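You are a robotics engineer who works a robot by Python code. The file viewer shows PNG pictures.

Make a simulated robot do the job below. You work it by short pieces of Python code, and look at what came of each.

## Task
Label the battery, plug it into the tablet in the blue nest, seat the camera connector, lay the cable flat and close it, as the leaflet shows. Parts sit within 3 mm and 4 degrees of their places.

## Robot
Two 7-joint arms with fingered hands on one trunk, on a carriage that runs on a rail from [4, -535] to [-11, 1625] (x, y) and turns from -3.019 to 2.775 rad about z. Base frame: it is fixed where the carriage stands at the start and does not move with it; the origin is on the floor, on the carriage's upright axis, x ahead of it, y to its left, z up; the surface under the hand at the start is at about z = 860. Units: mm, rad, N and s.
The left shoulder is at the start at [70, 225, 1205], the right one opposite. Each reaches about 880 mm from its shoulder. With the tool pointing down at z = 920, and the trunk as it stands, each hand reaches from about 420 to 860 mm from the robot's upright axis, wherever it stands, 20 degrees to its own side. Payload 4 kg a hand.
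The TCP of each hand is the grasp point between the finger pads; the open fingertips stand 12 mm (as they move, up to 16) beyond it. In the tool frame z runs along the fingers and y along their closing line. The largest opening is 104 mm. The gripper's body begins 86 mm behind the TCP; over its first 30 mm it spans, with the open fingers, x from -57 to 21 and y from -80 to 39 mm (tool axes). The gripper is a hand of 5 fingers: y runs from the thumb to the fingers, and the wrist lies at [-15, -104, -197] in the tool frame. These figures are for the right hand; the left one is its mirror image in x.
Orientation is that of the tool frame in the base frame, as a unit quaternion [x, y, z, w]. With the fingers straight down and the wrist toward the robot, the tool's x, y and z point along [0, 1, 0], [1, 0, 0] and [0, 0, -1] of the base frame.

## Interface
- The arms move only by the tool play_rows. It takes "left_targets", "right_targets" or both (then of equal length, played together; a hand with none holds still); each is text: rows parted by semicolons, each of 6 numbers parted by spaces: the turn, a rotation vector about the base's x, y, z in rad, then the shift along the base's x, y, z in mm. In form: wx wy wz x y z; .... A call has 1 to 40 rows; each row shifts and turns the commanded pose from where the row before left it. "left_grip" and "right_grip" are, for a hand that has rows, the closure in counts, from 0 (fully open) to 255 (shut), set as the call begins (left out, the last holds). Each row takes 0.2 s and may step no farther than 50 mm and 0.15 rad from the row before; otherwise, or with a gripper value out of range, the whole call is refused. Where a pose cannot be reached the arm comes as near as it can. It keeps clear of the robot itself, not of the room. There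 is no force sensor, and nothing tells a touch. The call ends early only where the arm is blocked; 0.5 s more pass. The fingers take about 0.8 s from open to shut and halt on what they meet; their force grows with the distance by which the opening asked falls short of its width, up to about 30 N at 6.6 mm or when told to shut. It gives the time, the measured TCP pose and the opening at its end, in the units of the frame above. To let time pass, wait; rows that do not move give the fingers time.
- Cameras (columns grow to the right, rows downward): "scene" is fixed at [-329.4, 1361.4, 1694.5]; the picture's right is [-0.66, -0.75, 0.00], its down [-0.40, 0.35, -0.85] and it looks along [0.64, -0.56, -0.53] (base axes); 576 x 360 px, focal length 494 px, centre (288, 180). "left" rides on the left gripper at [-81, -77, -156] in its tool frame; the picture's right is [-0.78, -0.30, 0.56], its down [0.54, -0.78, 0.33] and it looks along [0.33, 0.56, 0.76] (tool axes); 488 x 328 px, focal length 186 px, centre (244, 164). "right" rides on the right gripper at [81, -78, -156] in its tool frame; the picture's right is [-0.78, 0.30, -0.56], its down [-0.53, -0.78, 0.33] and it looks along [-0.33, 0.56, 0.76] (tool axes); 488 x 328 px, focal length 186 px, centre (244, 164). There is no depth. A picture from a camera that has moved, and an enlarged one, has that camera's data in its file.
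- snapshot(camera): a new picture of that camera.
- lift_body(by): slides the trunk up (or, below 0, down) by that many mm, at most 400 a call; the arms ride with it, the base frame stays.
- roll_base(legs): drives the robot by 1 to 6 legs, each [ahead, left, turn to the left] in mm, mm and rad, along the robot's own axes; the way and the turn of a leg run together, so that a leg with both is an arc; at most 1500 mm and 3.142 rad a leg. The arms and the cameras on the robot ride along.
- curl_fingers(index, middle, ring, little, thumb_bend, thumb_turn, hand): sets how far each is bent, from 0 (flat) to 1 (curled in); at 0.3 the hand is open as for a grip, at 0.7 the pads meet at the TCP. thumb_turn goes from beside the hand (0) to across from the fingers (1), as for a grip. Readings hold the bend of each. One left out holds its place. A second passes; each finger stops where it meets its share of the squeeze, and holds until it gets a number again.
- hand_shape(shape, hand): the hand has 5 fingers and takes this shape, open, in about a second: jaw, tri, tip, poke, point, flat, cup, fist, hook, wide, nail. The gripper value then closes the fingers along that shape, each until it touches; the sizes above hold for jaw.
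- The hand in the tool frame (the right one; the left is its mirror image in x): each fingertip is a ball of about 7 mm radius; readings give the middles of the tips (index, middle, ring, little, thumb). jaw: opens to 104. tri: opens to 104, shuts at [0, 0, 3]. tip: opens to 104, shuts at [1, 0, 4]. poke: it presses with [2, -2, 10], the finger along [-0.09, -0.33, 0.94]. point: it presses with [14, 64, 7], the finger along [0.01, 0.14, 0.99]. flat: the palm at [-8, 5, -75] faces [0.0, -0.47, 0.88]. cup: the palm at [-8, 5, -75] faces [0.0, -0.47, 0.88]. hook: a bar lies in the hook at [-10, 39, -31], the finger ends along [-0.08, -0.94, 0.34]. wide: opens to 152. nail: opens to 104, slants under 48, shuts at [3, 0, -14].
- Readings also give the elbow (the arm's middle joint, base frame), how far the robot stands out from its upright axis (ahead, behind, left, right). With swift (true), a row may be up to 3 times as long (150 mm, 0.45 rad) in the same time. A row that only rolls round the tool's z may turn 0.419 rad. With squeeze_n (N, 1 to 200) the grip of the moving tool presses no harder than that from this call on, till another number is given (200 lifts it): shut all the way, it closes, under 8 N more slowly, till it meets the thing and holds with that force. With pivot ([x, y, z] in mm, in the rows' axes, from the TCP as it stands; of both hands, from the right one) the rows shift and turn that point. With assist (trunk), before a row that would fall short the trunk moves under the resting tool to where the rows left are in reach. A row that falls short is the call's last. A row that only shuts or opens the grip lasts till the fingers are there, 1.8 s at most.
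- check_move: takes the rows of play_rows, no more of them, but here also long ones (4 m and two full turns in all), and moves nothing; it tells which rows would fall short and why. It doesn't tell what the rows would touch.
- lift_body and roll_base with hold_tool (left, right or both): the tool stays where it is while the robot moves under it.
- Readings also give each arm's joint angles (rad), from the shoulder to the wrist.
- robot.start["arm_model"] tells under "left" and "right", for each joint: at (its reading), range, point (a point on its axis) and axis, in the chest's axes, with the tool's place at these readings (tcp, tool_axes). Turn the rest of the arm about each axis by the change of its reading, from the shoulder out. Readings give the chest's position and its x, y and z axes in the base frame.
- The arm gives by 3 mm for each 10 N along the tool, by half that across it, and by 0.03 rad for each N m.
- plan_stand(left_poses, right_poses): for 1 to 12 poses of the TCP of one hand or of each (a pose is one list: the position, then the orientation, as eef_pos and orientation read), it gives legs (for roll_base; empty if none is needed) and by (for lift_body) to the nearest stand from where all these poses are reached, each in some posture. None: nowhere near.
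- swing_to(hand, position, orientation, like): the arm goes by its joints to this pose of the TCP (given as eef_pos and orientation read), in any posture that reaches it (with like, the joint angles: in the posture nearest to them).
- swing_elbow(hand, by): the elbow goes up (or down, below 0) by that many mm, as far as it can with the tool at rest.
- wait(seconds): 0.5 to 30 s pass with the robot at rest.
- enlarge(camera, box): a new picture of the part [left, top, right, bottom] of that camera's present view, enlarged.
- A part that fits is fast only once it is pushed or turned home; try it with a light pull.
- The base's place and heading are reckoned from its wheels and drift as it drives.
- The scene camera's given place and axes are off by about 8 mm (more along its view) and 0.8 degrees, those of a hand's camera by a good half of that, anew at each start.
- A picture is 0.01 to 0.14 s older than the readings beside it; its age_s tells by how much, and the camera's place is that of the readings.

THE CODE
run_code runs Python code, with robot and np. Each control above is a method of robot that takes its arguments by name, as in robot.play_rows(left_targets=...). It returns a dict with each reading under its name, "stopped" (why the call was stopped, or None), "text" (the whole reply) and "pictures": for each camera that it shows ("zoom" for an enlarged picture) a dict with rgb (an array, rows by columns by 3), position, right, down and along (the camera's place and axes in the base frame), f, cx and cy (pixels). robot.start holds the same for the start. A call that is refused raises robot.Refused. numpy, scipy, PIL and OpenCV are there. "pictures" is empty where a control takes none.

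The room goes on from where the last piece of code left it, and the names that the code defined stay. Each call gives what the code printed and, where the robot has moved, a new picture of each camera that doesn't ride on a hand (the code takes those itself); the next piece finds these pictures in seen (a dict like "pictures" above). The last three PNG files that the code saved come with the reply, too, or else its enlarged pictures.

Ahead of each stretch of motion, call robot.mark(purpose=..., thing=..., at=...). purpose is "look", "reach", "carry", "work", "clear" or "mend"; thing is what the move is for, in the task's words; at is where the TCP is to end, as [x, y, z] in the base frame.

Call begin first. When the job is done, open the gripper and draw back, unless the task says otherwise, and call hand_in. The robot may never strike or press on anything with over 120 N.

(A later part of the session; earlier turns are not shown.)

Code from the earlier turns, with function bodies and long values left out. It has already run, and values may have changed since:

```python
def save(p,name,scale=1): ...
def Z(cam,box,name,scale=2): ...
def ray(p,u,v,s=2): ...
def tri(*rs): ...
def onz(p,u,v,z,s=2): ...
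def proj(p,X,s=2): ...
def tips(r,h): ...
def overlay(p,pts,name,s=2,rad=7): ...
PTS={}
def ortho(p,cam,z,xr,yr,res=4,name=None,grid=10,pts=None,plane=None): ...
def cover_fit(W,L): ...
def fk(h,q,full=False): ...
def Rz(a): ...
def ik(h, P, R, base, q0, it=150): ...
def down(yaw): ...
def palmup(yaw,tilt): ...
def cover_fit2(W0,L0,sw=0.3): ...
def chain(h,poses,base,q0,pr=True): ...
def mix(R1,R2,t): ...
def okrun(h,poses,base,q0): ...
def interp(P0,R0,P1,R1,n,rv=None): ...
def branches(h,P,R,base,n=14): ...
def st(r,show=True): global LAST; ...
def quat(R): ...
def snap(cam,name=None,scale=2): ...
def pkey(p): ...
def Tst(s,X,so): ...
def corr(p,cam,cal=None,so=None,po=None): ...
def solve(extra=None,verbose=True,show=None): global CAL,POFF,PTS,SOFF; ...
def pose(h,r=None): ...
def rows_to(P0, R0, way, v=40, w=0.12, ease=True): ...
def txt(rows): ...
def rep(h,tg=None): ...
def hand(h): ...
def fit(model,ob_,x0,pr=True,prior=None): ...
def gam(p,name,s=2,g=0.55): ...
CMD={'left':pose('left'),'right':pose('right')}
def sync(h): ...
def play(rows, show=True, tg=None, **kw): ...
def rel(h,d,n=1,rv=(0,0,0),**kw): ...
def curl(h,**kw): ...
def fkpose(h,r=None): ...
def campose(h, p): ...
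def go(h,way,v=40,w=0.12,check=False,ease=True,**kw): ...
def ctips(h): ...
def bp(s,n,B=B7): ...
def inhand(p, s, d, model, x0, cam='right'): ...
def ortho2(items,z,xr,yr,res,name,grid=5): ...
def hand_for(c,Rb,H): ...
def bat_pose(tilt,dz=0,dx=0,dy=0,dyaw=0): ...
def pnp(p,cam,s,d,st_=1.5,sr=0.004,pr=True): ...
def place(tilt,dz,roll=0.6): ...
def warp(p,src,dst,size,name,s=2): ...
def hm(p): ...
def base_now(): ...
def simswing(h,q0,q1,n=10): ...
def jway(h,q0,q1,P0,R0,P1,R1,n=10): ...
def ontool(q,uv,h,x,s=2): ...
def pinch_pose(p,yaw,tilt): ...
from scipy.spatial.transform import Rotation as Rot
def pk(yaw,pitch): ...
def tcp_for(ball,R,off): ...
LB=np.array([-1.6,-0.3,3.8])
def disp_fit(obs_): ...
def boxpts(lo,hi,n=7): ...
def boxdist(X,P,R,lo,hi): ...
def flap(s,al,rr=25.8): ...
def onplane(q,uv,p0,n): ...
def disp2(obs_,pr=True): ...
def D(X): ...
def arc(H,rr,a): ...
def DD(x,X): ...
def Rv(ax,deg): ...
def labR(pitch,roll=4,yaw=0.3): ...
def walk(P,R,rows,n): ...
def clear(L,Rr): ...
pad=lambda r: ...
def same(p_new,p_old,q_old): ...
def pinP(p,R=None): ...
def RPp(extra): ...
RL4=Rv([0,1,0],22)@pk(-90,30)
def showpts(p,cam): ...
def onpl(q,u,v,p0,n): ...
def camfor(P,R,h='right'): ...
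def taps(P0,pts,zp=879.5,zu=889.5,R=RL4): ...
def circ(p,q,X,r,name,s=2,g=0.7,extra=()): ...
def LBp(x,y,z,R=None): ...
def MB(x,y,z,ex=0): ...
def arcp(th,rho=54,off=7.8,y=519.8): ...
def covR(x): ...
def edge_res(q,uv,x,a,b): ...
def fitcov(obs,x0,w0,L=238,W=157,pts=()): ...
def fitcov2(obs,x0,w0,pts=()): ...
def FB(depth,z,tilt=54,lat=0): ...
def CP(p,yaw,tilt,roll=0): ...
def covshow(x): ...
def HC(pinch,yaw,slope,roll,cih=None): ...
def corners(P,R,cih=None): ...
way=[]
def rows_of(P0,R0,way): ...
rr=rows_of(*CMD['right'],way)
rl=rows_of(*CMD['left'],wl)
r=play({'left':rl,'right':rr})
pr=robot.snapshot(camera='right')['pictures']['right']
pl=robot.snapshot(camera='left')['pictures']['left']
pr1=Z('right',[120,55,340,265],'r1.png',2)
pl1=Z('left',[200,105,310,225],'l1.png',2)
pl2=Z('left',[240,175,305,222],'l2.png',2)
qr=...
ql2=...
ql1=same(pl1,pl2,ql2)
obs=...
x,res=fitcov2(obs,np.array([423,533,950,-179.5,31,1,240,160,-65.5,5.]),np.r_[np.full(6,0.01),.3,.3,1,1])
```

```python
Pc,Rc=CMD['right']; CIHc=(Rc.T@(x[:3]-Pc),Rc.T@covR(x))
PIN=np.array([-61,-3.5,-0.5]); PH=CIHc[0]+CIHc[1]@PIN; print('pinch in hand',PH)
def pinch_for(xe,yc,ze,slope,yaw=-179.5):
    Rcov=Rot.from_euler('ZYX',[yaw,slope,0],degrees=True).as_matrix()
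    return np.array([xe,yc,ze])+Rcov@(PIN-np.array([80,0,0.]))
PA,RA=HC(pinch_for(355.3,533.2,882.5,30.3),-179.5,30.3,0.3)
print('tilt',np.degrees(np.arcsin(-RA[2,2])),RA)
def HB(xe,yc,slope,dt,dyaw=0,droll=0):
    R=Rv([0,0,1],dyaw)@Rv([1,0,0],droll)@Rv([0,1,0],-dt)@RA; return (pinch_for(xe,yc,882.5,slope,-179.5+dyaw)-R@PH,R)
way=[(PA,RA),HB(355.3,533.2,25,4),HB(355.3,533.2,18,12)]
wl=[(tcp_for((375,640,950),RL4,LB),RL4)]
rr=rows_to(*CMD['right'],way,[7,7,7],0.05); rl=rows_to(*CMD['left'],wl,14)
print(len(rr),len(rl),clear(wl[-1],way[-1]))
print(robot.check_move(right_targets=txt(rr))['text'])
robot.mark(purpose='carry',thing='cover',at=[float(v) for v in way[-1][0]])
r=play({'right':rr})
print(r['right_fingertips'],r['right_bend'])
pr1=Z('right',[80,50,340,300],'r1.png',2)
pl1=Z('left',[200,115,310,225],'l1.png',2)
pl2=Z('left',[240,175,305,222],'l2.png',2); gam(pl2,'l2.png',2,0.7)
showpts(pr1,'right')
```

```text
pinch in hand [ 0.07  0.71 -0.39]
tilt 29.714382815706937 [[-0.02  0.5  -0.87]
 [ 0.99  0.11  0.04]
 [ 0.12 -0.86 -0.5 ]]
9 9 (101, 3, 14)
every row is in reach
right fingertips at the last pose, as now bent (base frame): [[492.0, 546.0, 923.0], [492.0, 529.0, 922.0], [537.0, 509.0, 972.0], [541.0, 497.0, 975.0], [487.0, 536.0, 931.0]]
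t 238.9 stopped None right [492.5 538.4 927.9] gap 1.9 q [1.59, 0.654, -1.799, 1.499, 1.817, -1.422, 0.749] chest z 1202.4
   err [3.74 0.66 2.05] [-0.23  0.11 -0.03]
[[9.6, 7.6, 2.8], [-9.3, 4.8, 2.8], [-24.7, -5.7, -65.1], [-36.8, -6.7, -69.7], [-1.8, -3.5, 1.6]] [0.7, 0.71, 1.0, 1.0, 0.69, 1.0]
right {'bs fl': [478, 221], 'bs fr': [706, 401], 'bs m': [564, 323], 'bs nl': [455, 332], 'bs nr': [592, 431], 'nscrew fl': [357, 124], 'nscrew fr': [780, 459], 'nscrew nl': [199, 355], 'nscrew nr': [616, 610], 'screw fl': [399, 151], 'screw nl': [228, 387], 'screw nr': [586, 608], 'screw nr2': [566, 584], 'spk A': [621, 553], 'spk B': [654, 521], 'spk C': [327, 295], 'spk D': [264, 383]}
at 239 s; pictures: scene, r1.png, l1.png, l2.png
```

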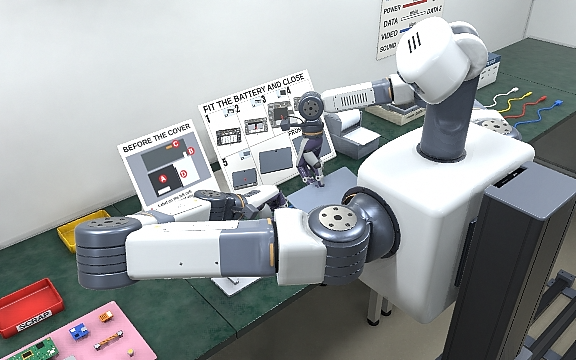

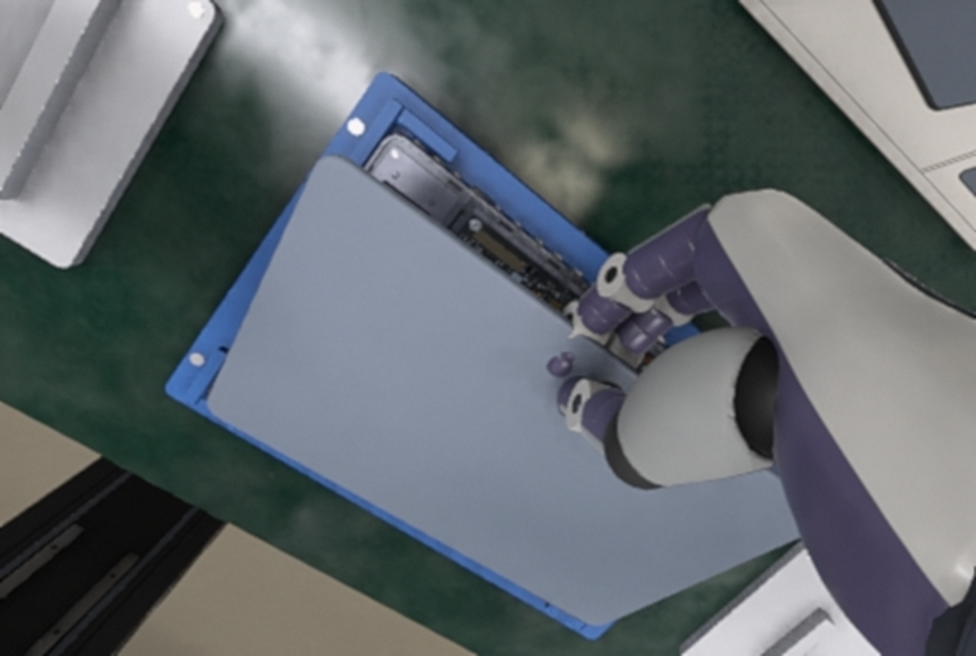

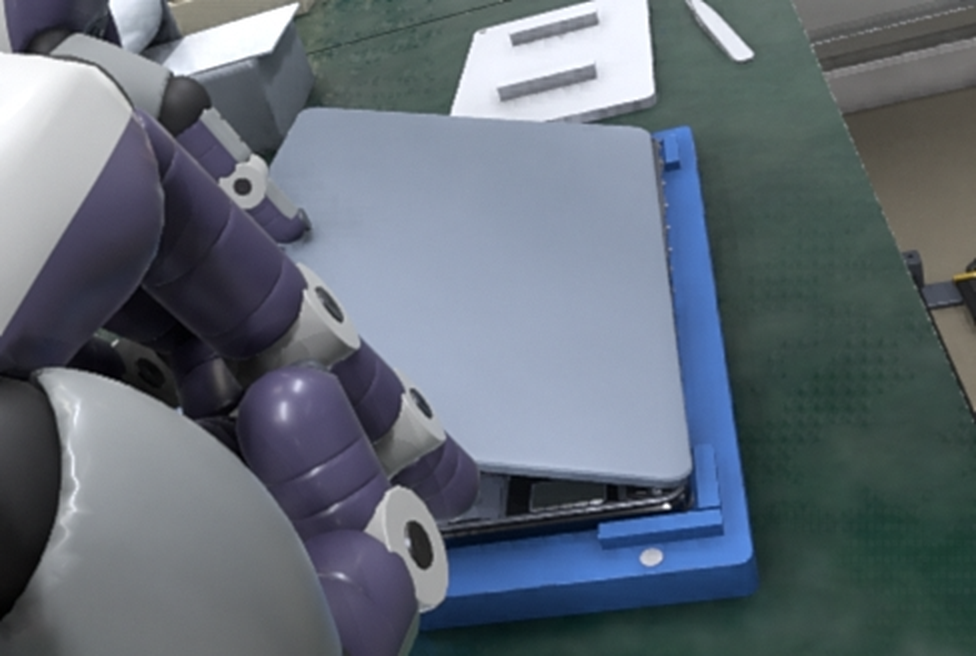

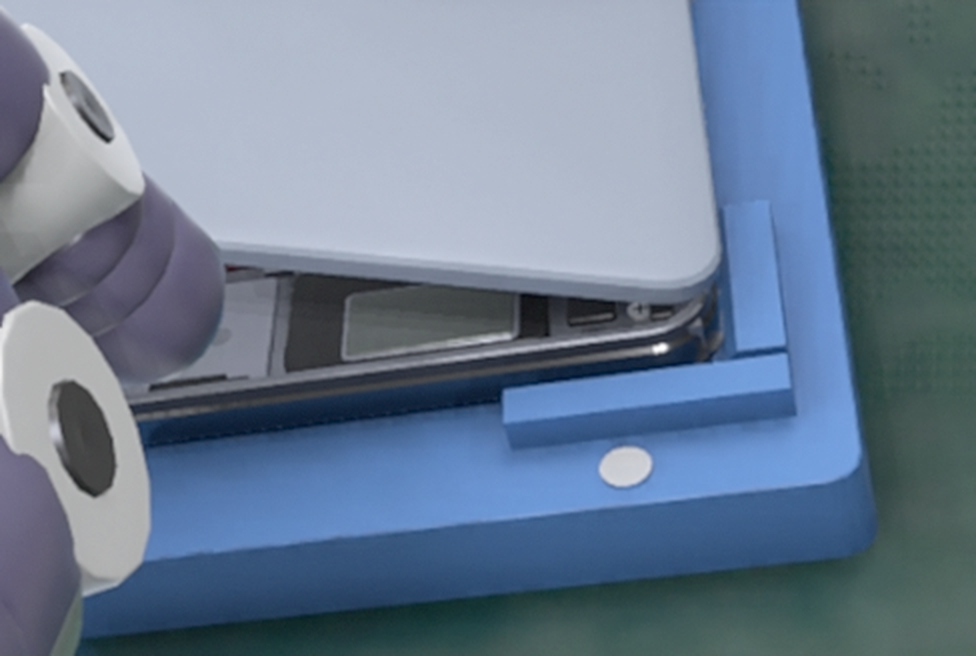

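```python
qr=pnp(pr1,'right',2,{'nscrew fl':(356,127),'screw fl':(395,154),'bs fl':(475,224),'nscrew nl':(196,359),'g fl cor':(392,99)},st_=2.5)
ql2=pnp(pl2,'left',2,{'nscrew nl':(626,466),'g nl a':(504,424),'g nl b':(792,387),'spk D':(521,253),'screw nl':(638,310)},st_=3)
ql1=same(pl1,pl2,ql2)
obs=[(qr,'near',(350,164)),(qr,'near',(460,240)),(qr,'near',(565,321)),(qr,'right',(315,166)),(qr,'right',(212,395)),(qr,'far',(222,421)),(qr,'far',(400,520)),(qr,'far',(572,616)),(qr,'left',(615,620)),(qr,'left',(795,540)),
 (ql1,'left',(320,108)),(ql1,'left',(635,128)),(ql1,'far',(652,150)),(ql2,'far',(690,0)),(ql2,'far',(719,245)),(ql2,'right',(225,246)),(ql2,'right',(650,285)),(ql1,'near',(298,116)),(ql1,'near',(272,162))]
x,res=fitcov2(obs,np.array([431,533,907,-179.5,18,0,240,160,-65.5,5.]),np.r_[np.full(6,0.01),.3,.3,1,1]); print(x,res[:-10].round(1)); covshow(x)
print('guide nr',proj(ql1,PTS['g nr a'],2))
pl3=Z('left',[268,128,288,146],'l3.png',2); gam(pl3,'l3.png',2,0.7)
pl4=Z('left',[272,188,296,208],'l4.png',2); gam(pl4,'l4.png',2,0.7)
```

```text
pnp [ 1.38  0.26 -0.18] [ 0.02 -0.14  0.08] [-1.  1.  2.  0.  1.  0.  1. -0. -3. -2.]
pnp [ 1.11  1.67 -0.9 ] [-0.   -0.05  0.08] [ 1. -1.  0.  1.  0.  2. -0. -0. -4. -1.]
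[ 434.42  530.4   906.34 -178.21   18.18   -0.13  240.99  160.81  -65.5     5.  ] [-0.4  0.8 -0.2 -0.4  0.8 -0.7 -0.6 -0.7  0.4  1.  -0.6 -1.3  0.5  0.1  0.3 -0.3 -0.5 -0.2  0.1]
nl [514.61 412.34 931.16]
nr [506.93 653.21 931.68]
fl [361.9  407.58 880.99]
fr [354.22 648.45 881.51]
nm [510.77 532.78 931.42]
tips in cover frame [[-62.9, -16.6, -4.8], [-61.3, 2.5, -4.2], [-59.2, -4.2, 4.7]]
guide nr [682.39 158.18]
at 239 s; pictures: l3.png, l4.png
```

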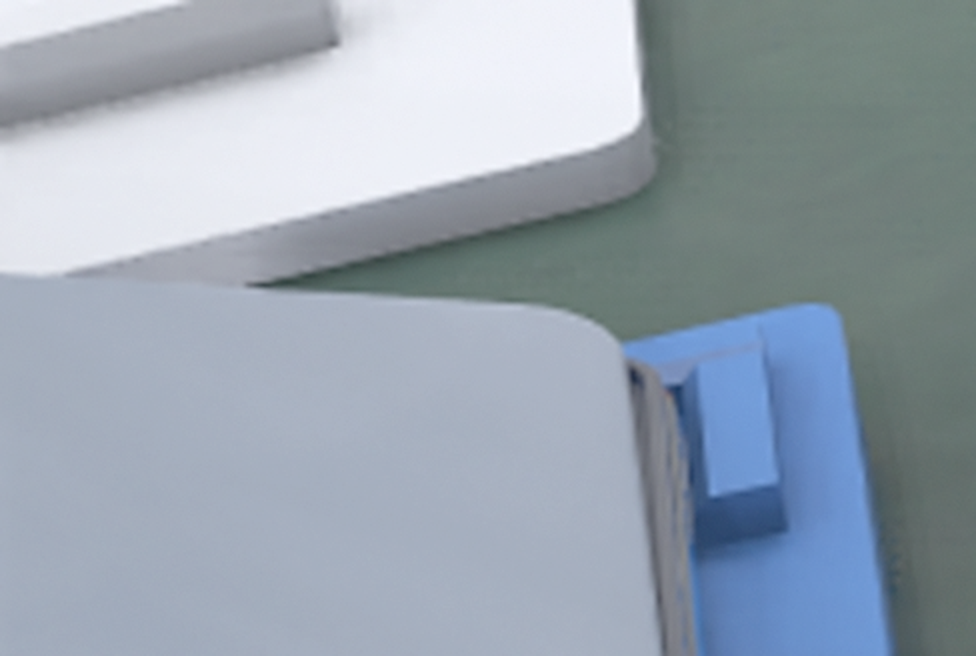

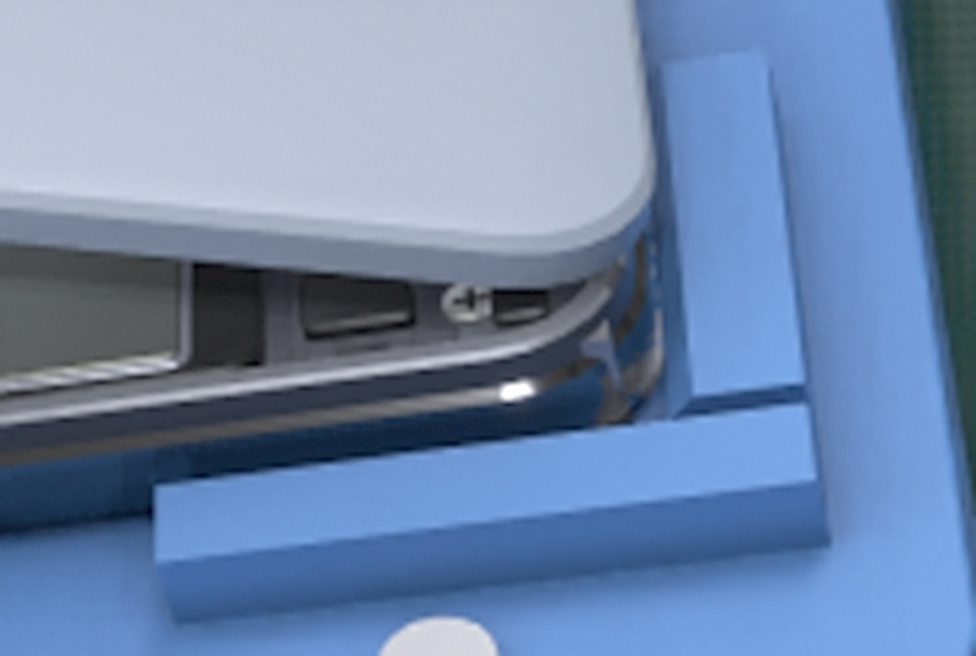

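```python
def HB2(xe,yc,slope,dt,dyaw=0,droll=0):
    R=Rv([0,0,1],dyaw)@Rv([1,0,0],droll)@Rv([0,1,0],-dt)@RA; return (pinch_for(xe,yc,882.5,slope)-R@PH,R)
way=[HB2(353.6,534.0,15,14,-2.2),HB2(353.6,534.2,11,19,-2.2)]
robot.mark(purpose='carry',thing='cover',at=[float(v) for v in way[-1][0]])
r=go('right',way,v=4,w=0.03)
print(r['right_fingertips'],r['right_bend']); print(tips(r,'right'))
pr1=Z('right',[70,50,330,310],'r1.png',2)
pl1=Z('left',[200,115,310,225],'l1.png',2)
pl2=Z('left',[240,175,305,222],'l2.png',2); gam(pl2,'l2.png',2,0.7)
showpts(pr1,'right')
```

```text
t 240.4 stopped None right [496.9 538.3 913.1] gap 2.9 q [1.583, 0.698, -1.81, 1.592, 1.707, -1.316, 0.845] chest z 1201.9
   err [ 5.62 -0.51  4.02] [-0.17  0.8  -0.13]
[[10.1, 9.3, 3.8], [-10.0, 5.6, 3.2], [-24.7, -5.7, -65.1], [-36.8, -6.7, -69.7], [-2.2, -5.1, 1.0]] [0.68, 0.71, 1.0, 1.0, 0.69, 1.0]
[[501.17 549.32 905.14]
 [499.06 529.   906.  ]
 [536.38 508.91 962.68]
 [538.86 496.49 965.53]
 [492.46 535.79 915.51]]
right {'bs fl': [482, 241], 'bs fr': [722, 410], 'bs m': [575, 340], 'bs nl': [464, 357], 'bs nr': [610, 450], 'nscrew fl': [354, 151], 'nscrew fr': [799, 463], 'nscrew nl': [187, 402], 'nscrew nr': [646, 642], 'screw fl': [399, 175], 'screw nl': [219, 435], 'screw nr': [615, 643], 'screw nr2': [593, 618], 'spk A': [647, 579], 'spk B': [679, 540], 'spk C': [327, 327], 'spk D': [258, 426]}
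at 240 s; pictures: scene, r1.png, l1.png, l2.png
```

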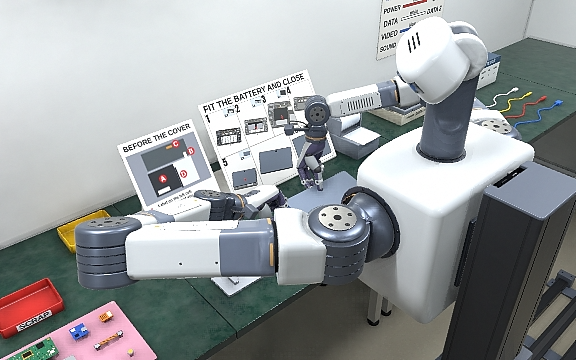

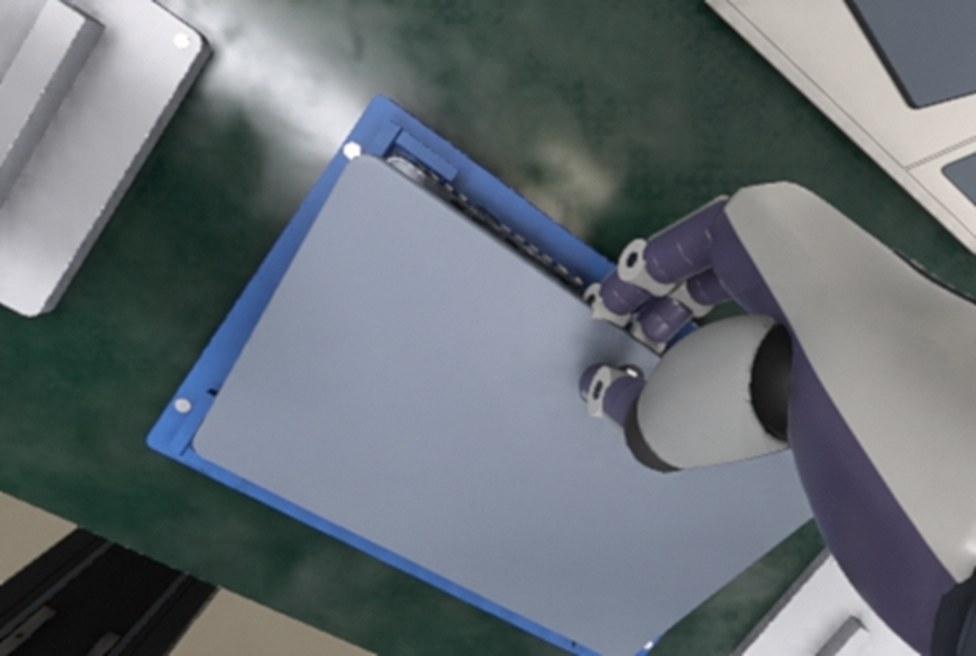

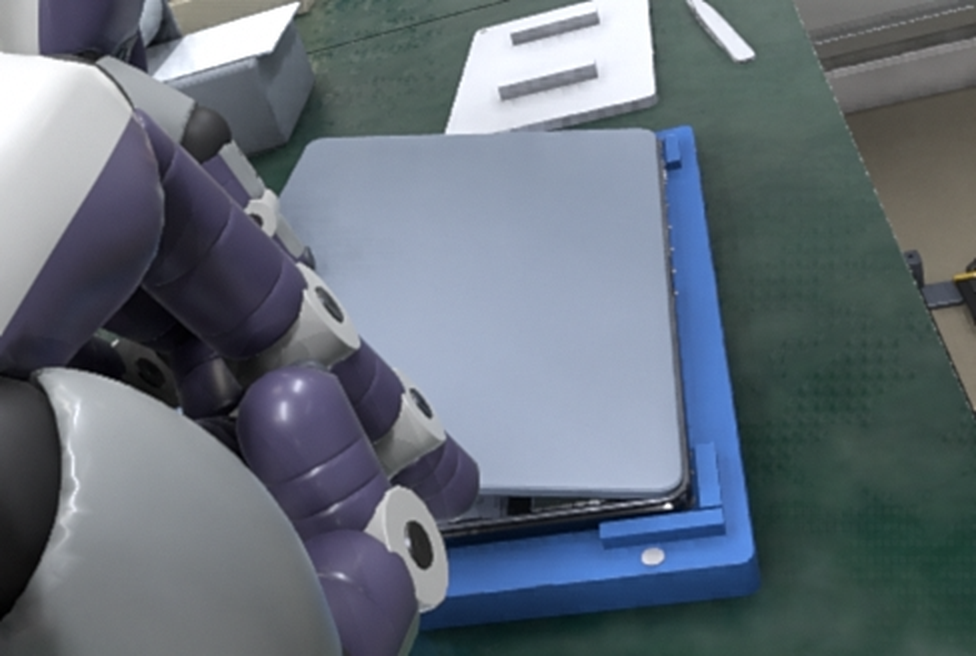

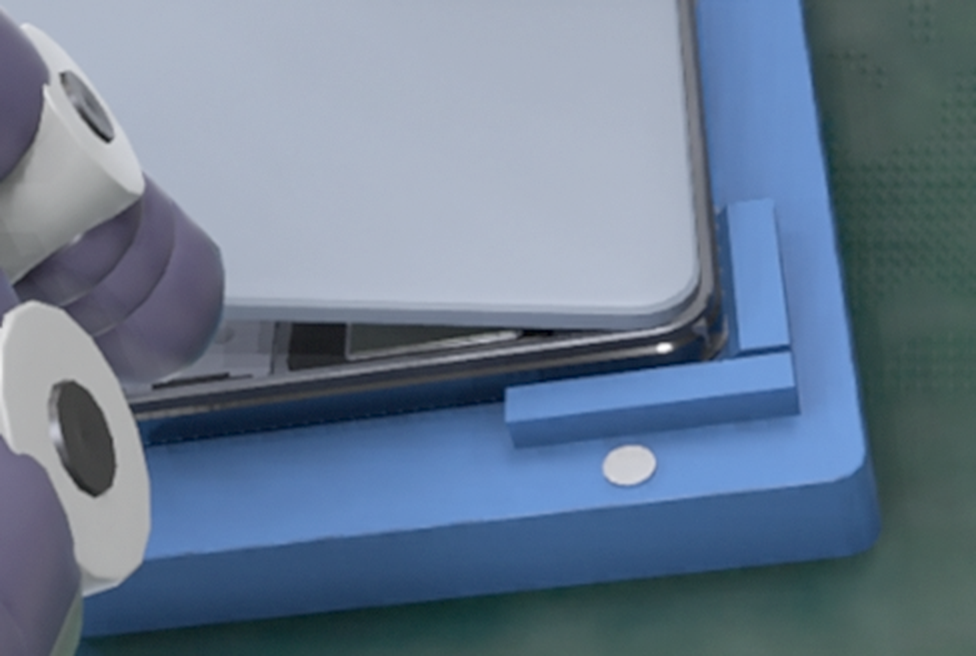

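```python
qr=pnp(pr1,'right',2,{'nscrew fl':(352,151),'nscrew nl':(183,405),'g fl cor':(393,122),'nscrew nr':(647,645)},st_=2.5)
ql2=pnp(pl2,'left',2,{'nscrew nl':(629,465),'g nl a':(506,423),'g nl b':(795,386)},st_=3)
ql1=same(pl1,pl2,ql2)
obs=[(qr,'near',(382,162)),(qr,'near',(480,231)),(qr,'near',(583,305)),(qr,'right',(348,166)),(qr,'right',(195,432)),(qr,'far',(210,462)),(qr,'far',(400,556)),(qr,'far',(600,652)),(qr,'left',(660,638)),(qr,'left',(810,520)),
 (ql1,'left',(325,138)),(ql1,'left',(640,128)),(ql1,'far',(657,150)),(ql2,'far',(678,0)),(ql2,'far',(698,265)),(ql2,'right',(228,304)),(ql2,'right',(640,312)),(ql1,'near',(308,146)),(ql1,'near',(280,192))]
x,res=fitcov2(obs,np.array([437,533,897,-179.5,11,0,240,160,-65.5,5.]),np.r_[np.full(6,0.01),.3,.3,1,1]); print(x,res[:-10].round(1)); covshow(x)
pl3=Z('left',[268,128,288,146],'l3.png',2); gam(pl3,'l3.png',2,0.7)
pl4=Z('left',[272,188,296,208],'l4.png',2); gam(pl4,'l4.png',2,0.7)
pr4=Z('right',[70,185,130,245],'r4.png',2); gam(pr4,'r4.png',2,0.7)
```

```text
pnp [ 0.3   0.63 -1.31] [-0.04 -0.09  0.04] [ 1.  1.  1.  0. -5. -2. -0.  0.]
pnp [ 1.1  -0.78 -1.84] [ 0.02 -0.05 -0.01] [-0. -2.  0.  0. -0.  1.]
[ 436.81  531.87  897.9  -179.52   12.1    -0.22  242.36  160.21  -65.5     5.  ] [-0.  -0.  -0.4  0.6 -0.4 -0.2 -0.4  0.5  0.7  0.  -0.4 -0.3 -0.1 -0.   0.1 -0.4 -0.2 -0.3  0.8]
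nl [516.23 411.35 914.24]
nr [514.03 653.7  915.14]
fl [359.58 410.05 880.66]
fr [357.38 652.4  881.56]
nm [515.13 532.53 914.69]
tips in cover frame [[-64.6, -16.9, -6.5], [-62.5, 3.4, -5.1], [-58.1, -3.5, 5.5]]
at 240 s; pictures: l3.png, l4.png, r4.png
```

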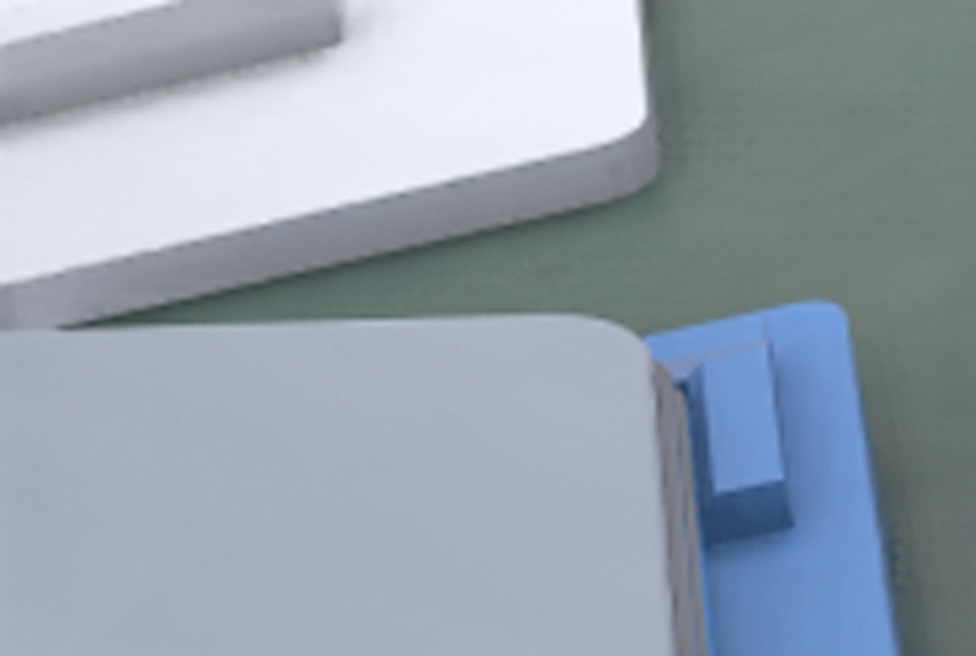

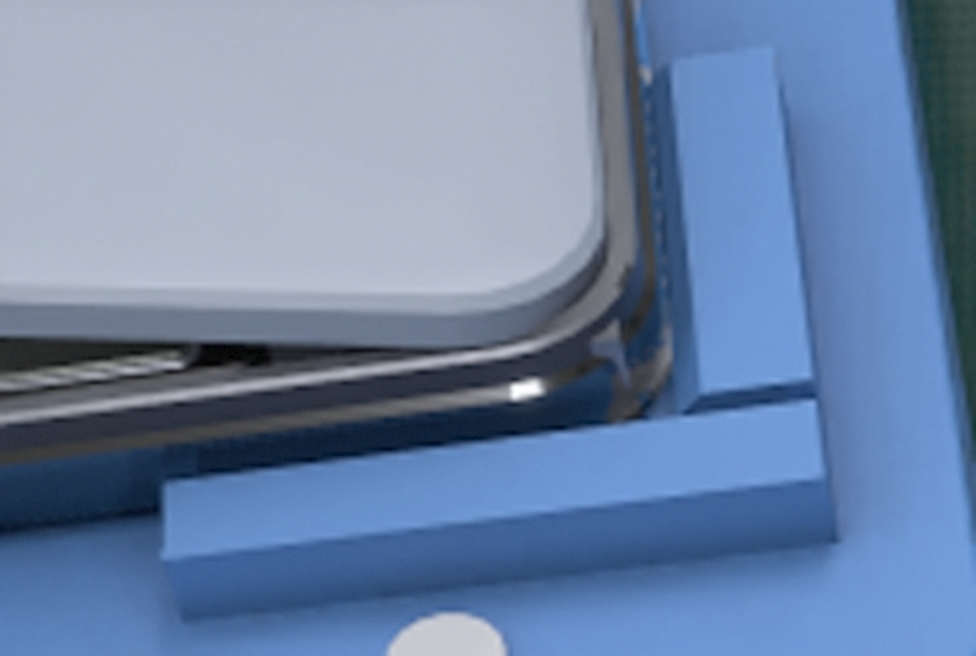

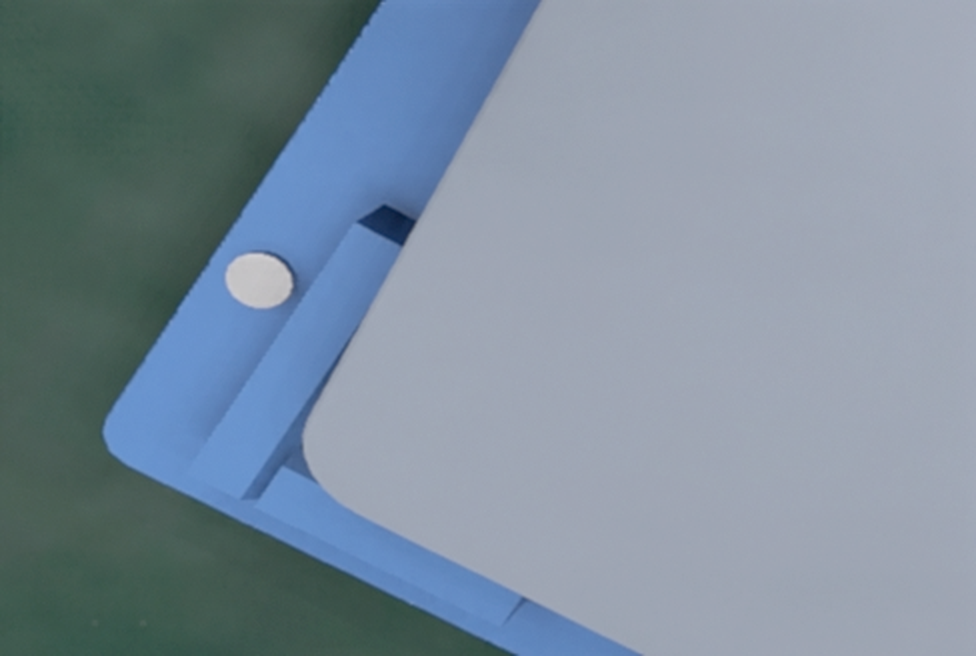

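```python
way=[HB2(357,534.2,14,14,-2.2),HB2(357,534.2,21,2,-1.8),HB2(356.5,534.2,28,-6,-1.4)]
go('right',way,v=7,w=0.05,check=True)
robot.mark(purpose='mend',thing='cover',at=[float(v) for v in way[-1][0]])
r=go('right',way,v=7,w=0.055)
print(r['right_fingertips'],r['right_bend'])
pr1=Z('right',[100,30,340,270],'r1.png',2)
pl1=Z('left',[200,110,310,220],'l1.png',2)
pl2=Z('left',[240,175,305,222],'l2.png',2); gam(pl2,'l2.png',2,0.7)
showpts(pr1,'right')
```

```text
10 every row is in reach
right fingertips at the last pose, as now bent (base frame): [[483.0, 549.0, 941.0], [482.0, 529.0, 943.0], [539.0, 509.0, 978.0], [543.0, 496.0, 980.0], [480.0, 536.0, 954.0]]
t 242.6 stopped None right [483.7 538.3 950.9] gap 1.7 q [1.539, 0.545, -1.773, 1.239, 2.026, -1.677, 0.656] chest z 1204.5
   err [ 3.15 -0.38  2.17] [ 0.14 -0.11  0.09]
[[7.0, 4.6, 2.6], [-9.5, 4.1, 1.6], [-24.7, -5.7, -65.1], [-36.8, -6.7, -69.7], [-0.9, -5.9, 1.7]] [0.71, 0.71, 1.0, 1.0, 0.69, 1.0]
right {'bs fl': [497, 237], 'bs fr': [727, 422], 'bs m': [583, 339], 'bs nl': [480, 341], 'bs nr': [610, 439], 'nscrew fl': [378, 138], 'nscrew fr': [806, 482], 'nscrew nl': [270, 347], 'nscrew nr': [631, 588], 'screw fl': [418, 167], 'screw nl': [294, 376], 'screw nr': [602, 583], 'screw nr2': [585, 562], 'spk A': [635, 545], 'spk B': [668, 523], 'spk C': [365, 303], 'spk D': [321, 374]}
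at 243 s; pictures: scene, r1.png, l1.png, l2.png
```

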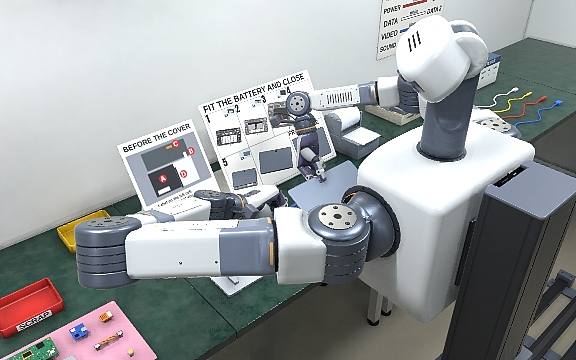

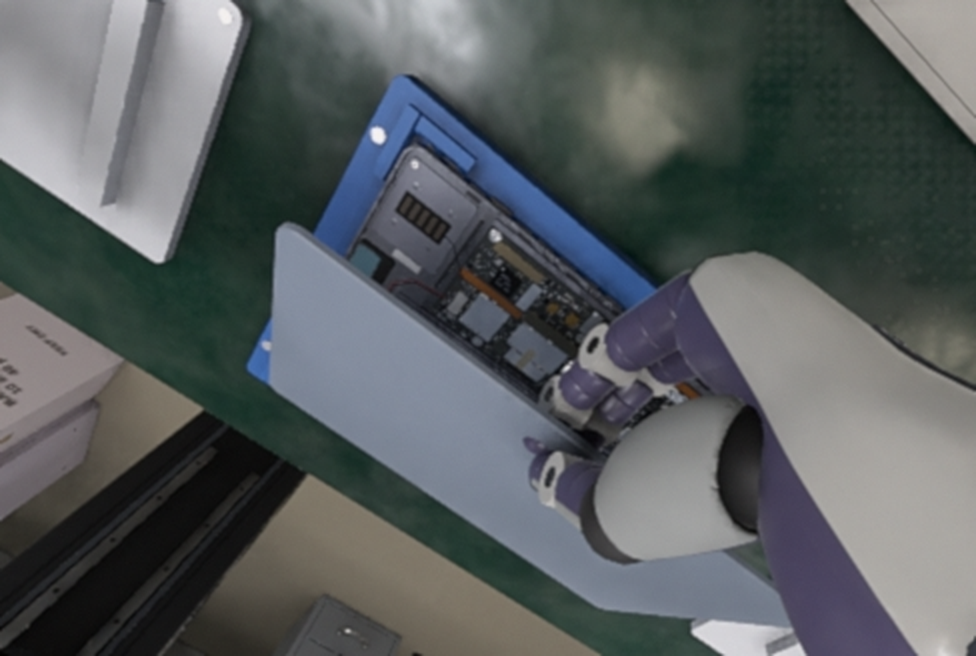

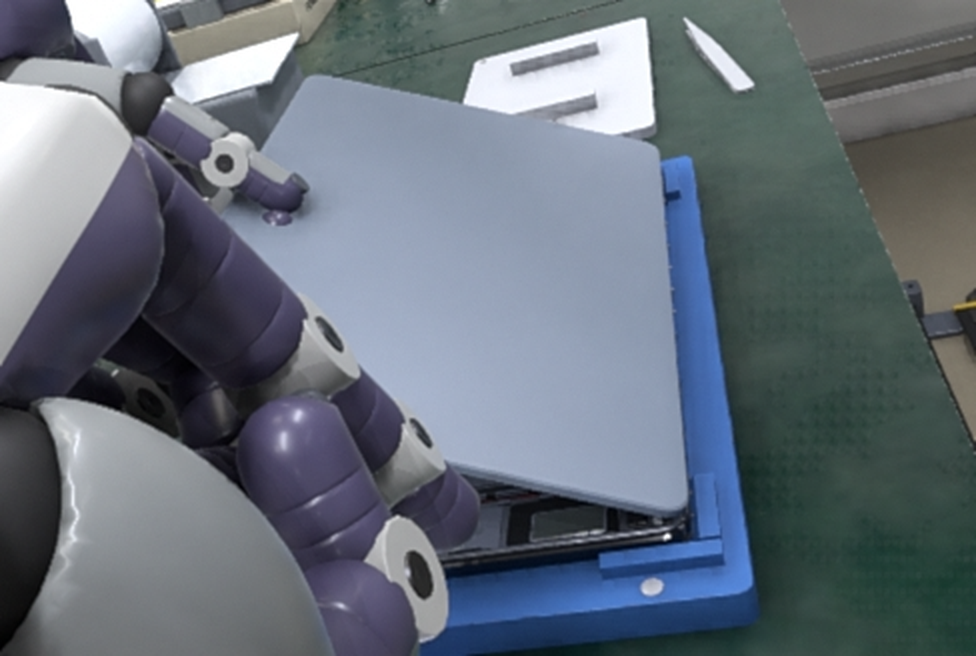

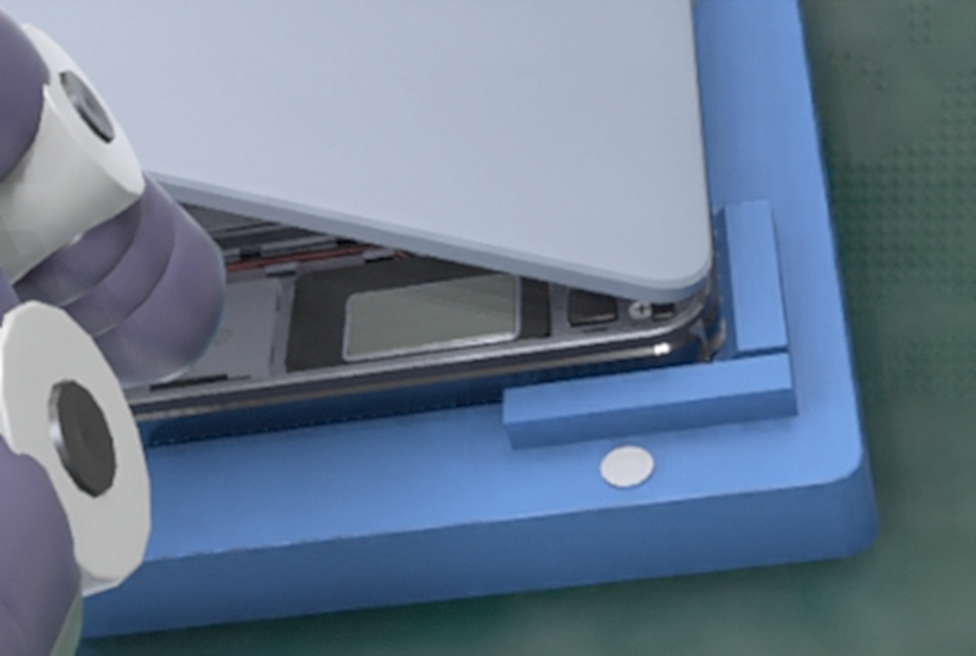

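```python
qr=pnp(pr1,'right',2,{'nscrew fl':(377,135),'nscrew nl':(267,346),'g fl cor':(410,106)},st_=2.5)
print('tablet shift',onz(qr,415,164,878.3)-PTS['screw fl'],onz(qr,494,235,876.4)-PTS['bs fl'])
ql2=pnp(pl2,'left',2,{'nscrew nl':(627,466),'g nl a':(505,424),'g nl b':(792,387)},st_=3)
print('tablet shift L',onz(ql2,639,310,877.8)-PTS['screw nl'])
ql1=same(pl1,pl2,ql2)
obs=[(qr,'near',(303,236)),(qr,'near',(430,336)),(qr,'near',(590,460)),(qr,'right',(275,245)),(qr,'right',(270,376)),(qr,'far',(282,398)),(qr,'far',(430,496)),(qr,'far',(588,602)),(qr,'left',(615,611)),(qr,'left',(780,627)),
 (ql1,'left',(330,76)),(ql1,'left',(645,142)),(ql1,'far',(660,160)),(ql2,'far',(692,0)),(ql2,'far',(712,250)),(ql2,'right',(170,180)),(ql2,'right',(640,284)),(ql1,'near',(303,82)),(ql1,'near',(262,148))]
x,res=fitcov2(obs,np.array([427,533,922,-179.5,26,0,240,160,-65.5,5.]),np.r_[np.full(6,0.01),.3,.3,1,1]); print(x,res[:-10].round(1)); covshow(x)
```

```text
pnp [-0.89  0.07 -0.84] [-0.01 -0.06  0.16] [ 1.  2.  1. -0. -3. -1.]
tablet shift [-0.1   0.99  0.46] [-0.53  1.11 -0.02]
pnp [ 0.99  0.04 -1.03] [ 0.03 -0.05 -0.01] [ 0. -2. -0.  0.  0.  1.]
tablet shift L [-0.62  0.3  -0.02]
[ 426.86  534.4   922.61 -179.24   26.82    1.29  238.43  160.04  -65.5     5.  ] [ 0.9 -0.1 -1.   0.   0.7 -1.2 -0.2  0.2  0.3 -0.2  0.1 -0.6  0.2 -0.   0.1 -0.1 -0.5 -0.1  0.1]
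nl [498.62 416.16 961.12]
nr [497.9  654.54 956.33]
fl [355.82 414.27 888.9 ]
fr [355.09 652.65 884.11]
nm [498.26 535.35 958.72]
tips in cover frame [[-61.3, -10.8, -4.0], [-61.0, 5.6, -5.4], [-62.0, -1.7, 5.5]]
at 243 s; pictures: none, as the robot has not moved
```

```python
dy=lambda dt:-1.2-0.11*(dt+6)
way=[HB2(351.8,534.7,28,-6,dy(-6),0.8),HB2(351.3,534.7,24,-2,dy(-2),0.8),HB2(350,534.7,16,11,dy(11),0.8)]
robot.mark(purpose='mend',thing='cover',at=[float(v) for v in way[-1][0]])
r=go('right',way,v=[4,5,6],w=0.05)
print(r['right_fingertips'],r['right_bend'])
pr1=Z('right',[80,50,340,300],'r1.png',2)
pl1=Z('left',[200,115,310,225],'l1.png',2)
pl2=Z('left',[240,175,305,222],'l2.png',2); gam(pl2,'l2.png',2,0.7)
```

```text
t 244.8 stopped None right [486.8 538.8 923.4] gap 2.7 q [1.588, 0.672, -1.815, 1.513, 1.845, -1.393, 0.785] chest z 1200.3
   err [ 1.92 -0.49  2.25] [0.08 0.25 0.09]
[[6.1, 6.2, 3.2], [-10.9, 4.2, 1.2], [-24.7, -5.7, -65.1], [-36.8, -6.7, -69.7], [-0.9, -5.9, 1.7]] [0.71, 0.71, 1.0, 1.0, 0.69, 1.0]
at 245 s; pictures: scene, r1.png, l1.png, l2.png
```

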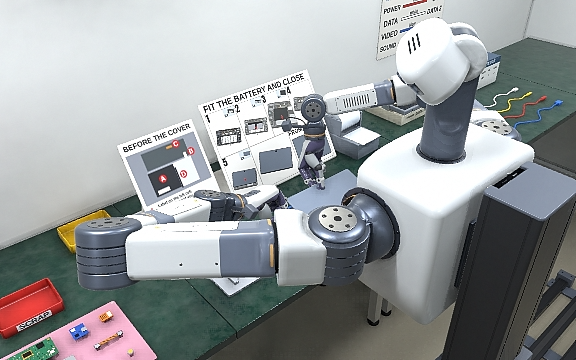

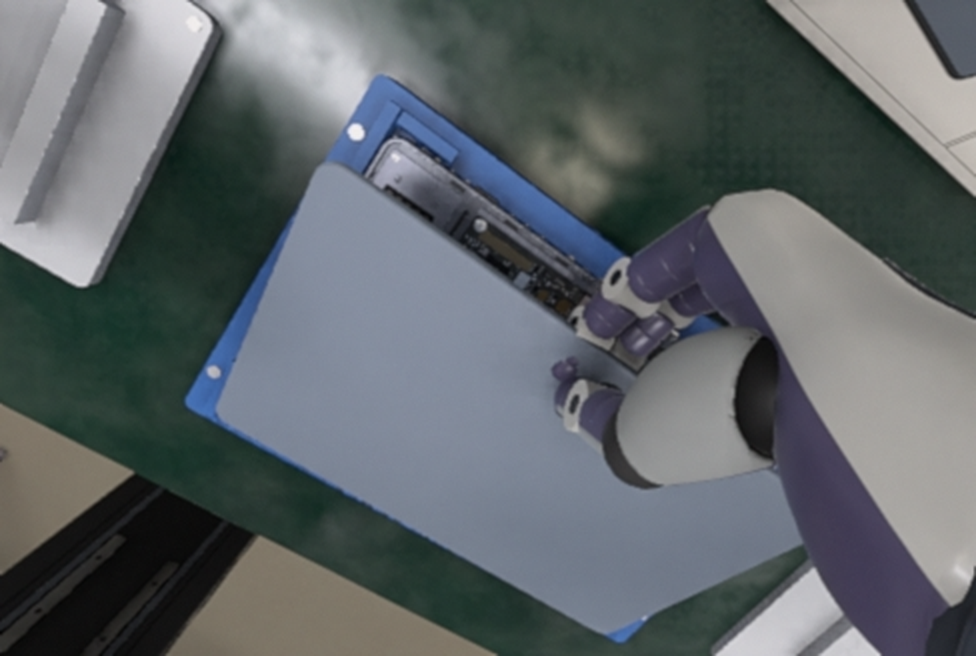

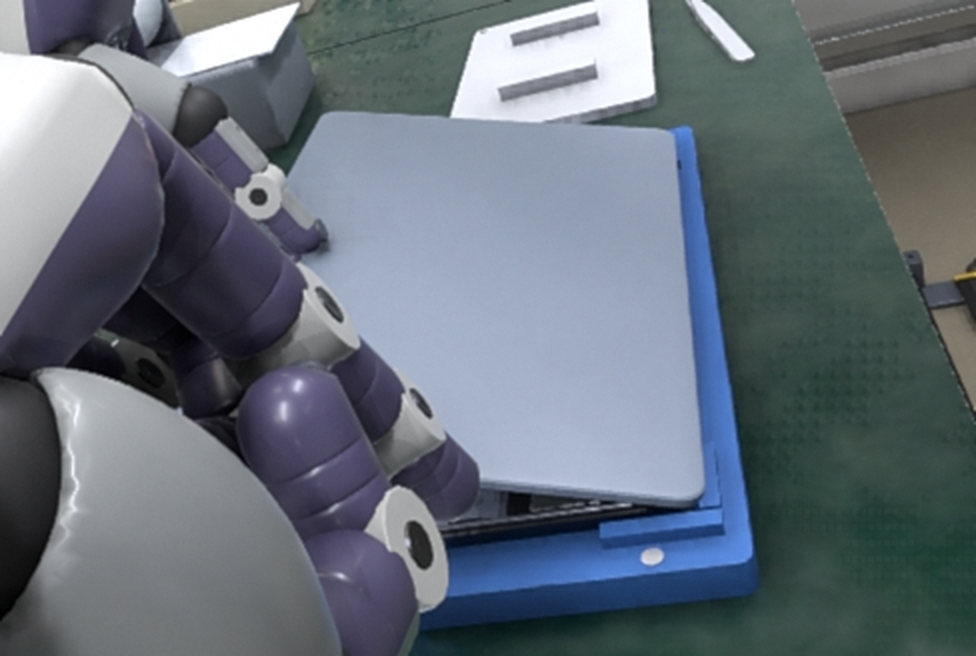

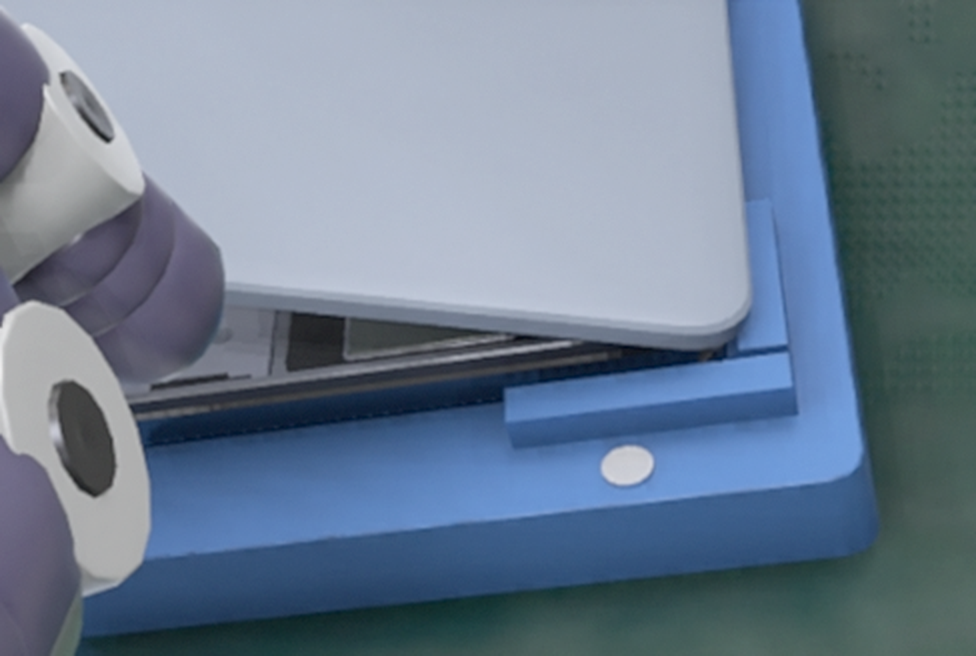

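```python
qr=pnp(pr1,'right',2,{'nscrew fl':(356,132),'nscrew nl':(213,372),'g fl cor':(392,101),'nscrew nr':(643,620)},st_=2.5)
print('tablet shift',onz(qr,396,157,878.3)-PTS['screw fl'],onz(qr,480,225,876.4)-PTS['bs fl'])
ql2=pnp(pl2,'left',2,{'nscrew nl':(627,466),'g nl a':(506,423),'g nl b':(793,386)},st_=3)
ql1=same(pl1,pl2,ql2)
obs=[(qr,'near',(350,171)),(qr,'near',(460,243)),(qr,'near',(570,326)),(qr,'right',(313,178)),(qr,'right',(218,405)),(qr,'far',(228,427)),(qr,'far',(400,524)),(qr,'far',(590,627)),(qr,'left',(640,619)),(qr,'left',(800,545)),
 (ql1,'left',(340,112)),(ql1,'left',(660,128)),(ql1,'far',(676,150)),(ql2,'far',(727,0)),(ql2,'far',(750,290)),(ql2,'right',(228,288)),(ql2,'right',(690,334)),(ql1,'near',(319,121)),(ql1,'near',(290,172))]
x,res=fitcov2(obs,np.array([429,533,905,-179.5,17,0,240,160,-65.5,5.]),np.r_[np.full(6,0.01),.3,.3,1,1]); print(x,res[:-10].round(1)); covshow(x)
pl4=Z('left',[262,190,298,210],'l4.png',2); gam(pl4,'l4.png',2,0.6)
```

```text
pnp [ 1.23  0.22 -1.86] [ 0.05 -0.13  0.25] [ 1.  1.  1.  0. -2. -1.  0. -0.]
tablet shift [-0.64  1.39  0.46] [-0.69  1.31 -0.02]
pnp [ 1.07 -0.09 -1.11] [ 0.02 -0.05  0.  ] [ 1. -3. -0.  0. -0.  1.]
[ 428.58  534.28  902.6  -179.95   17.17    0.1   240.38  161.1   -65.5     5.  ] [-0.7  1.1 -0.  -0.2  0.6 -0.6 -0.6  1.  -0.8 -0.4  0.8  1.1 -0.4 -0.1  0.4 -0.2 -0.4 -0.3 -0. ]
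nl [505.58 414.16 926.58]
nr [505.49 654.54 926.18]
fl [351.66 414.02 879.02]
fr [351.57 654.4  878.62]
nm [505.53 534.35 926.38]
tips in cover frame [[-61.7, -11.4, -3.5], [-61.8, 5.9, -2.9], [-57.8, -3.2, 7.3]]
at 245 s; pictures: l4.png
```

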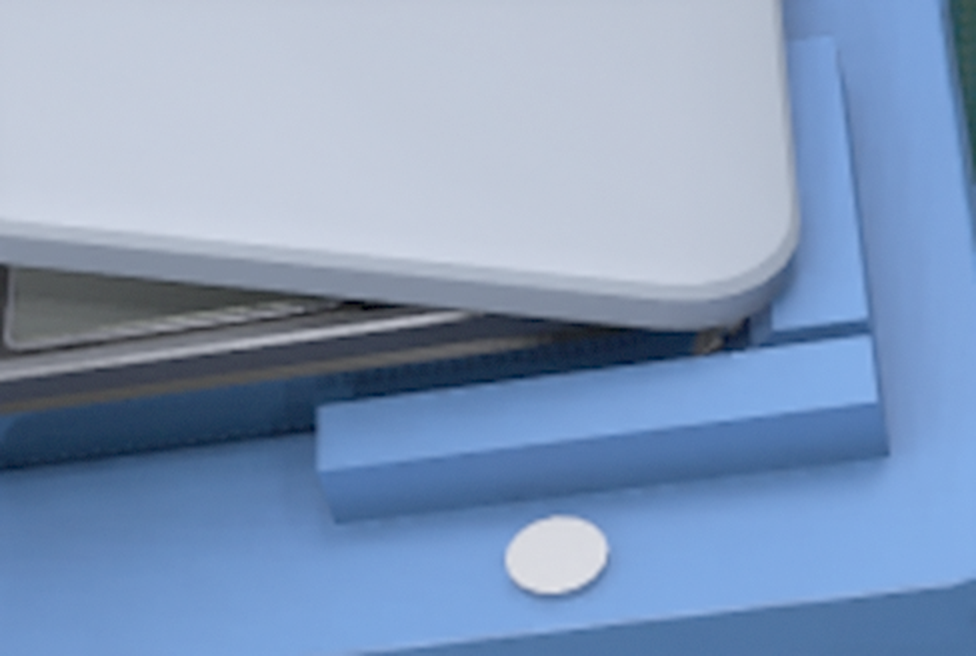

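```python
way=[HB2(351.5,534.9,11,18,dy(18)+0.3,0.6),HB2(352.8,534.9,6.6,23,dy(23)+0.4,0.5)]
wl=[LBp(378,680,950,Rv([0,0,1],4)@RL4),LBp(371,560,902)]
rr=rows_to(*CMD['right'],way,[4,3.5],0.04); rl=rows_to(*CMD['left'],wl,[24,22])
print(len(rr),len(rl),clear(wl[-1],way[-1]))
print(robot.check_move(left_targets=txt(rl))['text'][:100])
robot.mark(purpose='carry',thing='cover',at=[float(v) for v in way[-1][0]])
r=play({'right':rr,'left':rl})
print(r['right_fingertips'],r['right_bend']); print(tips(r,'right'))
pr1=Z('right',[55,50,335,320],'r1.png',2)
pl1=Z('left',[210,100,400,328],'l1.png',2)
```

```text
8 10 (47, 3, 14)
every row is in reach
left fingertips at the last pose, as now bent (base frame): [[373.0, 558.0, 90
t 247.2 stopped None right [493.5 539.5 902.1] gap 2.3 q [1.592, 0.723, -1.841, 1.656, 1.646, -1.246, 0.92] chest z 1200.5
   err [ 1.42 -0.05  3.78] [-0.56  1.22 -0.11]
t 247.2 stopped None left [374.2 558.8 904.9] gap 0.4 q [1.4, 0.387, -1.957, 1.765, -0.173, 0.243, 1.799] chest z 1200.5
   err [ 0.43 -2.84  0.31] [-0.01  0.1   0.53]
[[11.7, 10.8, 4.1], [-10.1, 3.7, 2.8], [-24.7, -5.7, -65.1], [-36.8, -6.7, -69.7], [-0.2, -7.1, 2.9]] [0.65, 0.71, 1.0, 1.0, 0.68, 1.0]
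[[499.61 552.05 893.41]
 [494.57 529.88 896.63]
 [528.86 509.08 954.11]
 [530.77 496.6  957.13]
 [486.12 539.18 904.17]]
at 247 s; pictures: scene, r1.png, l1.png
```

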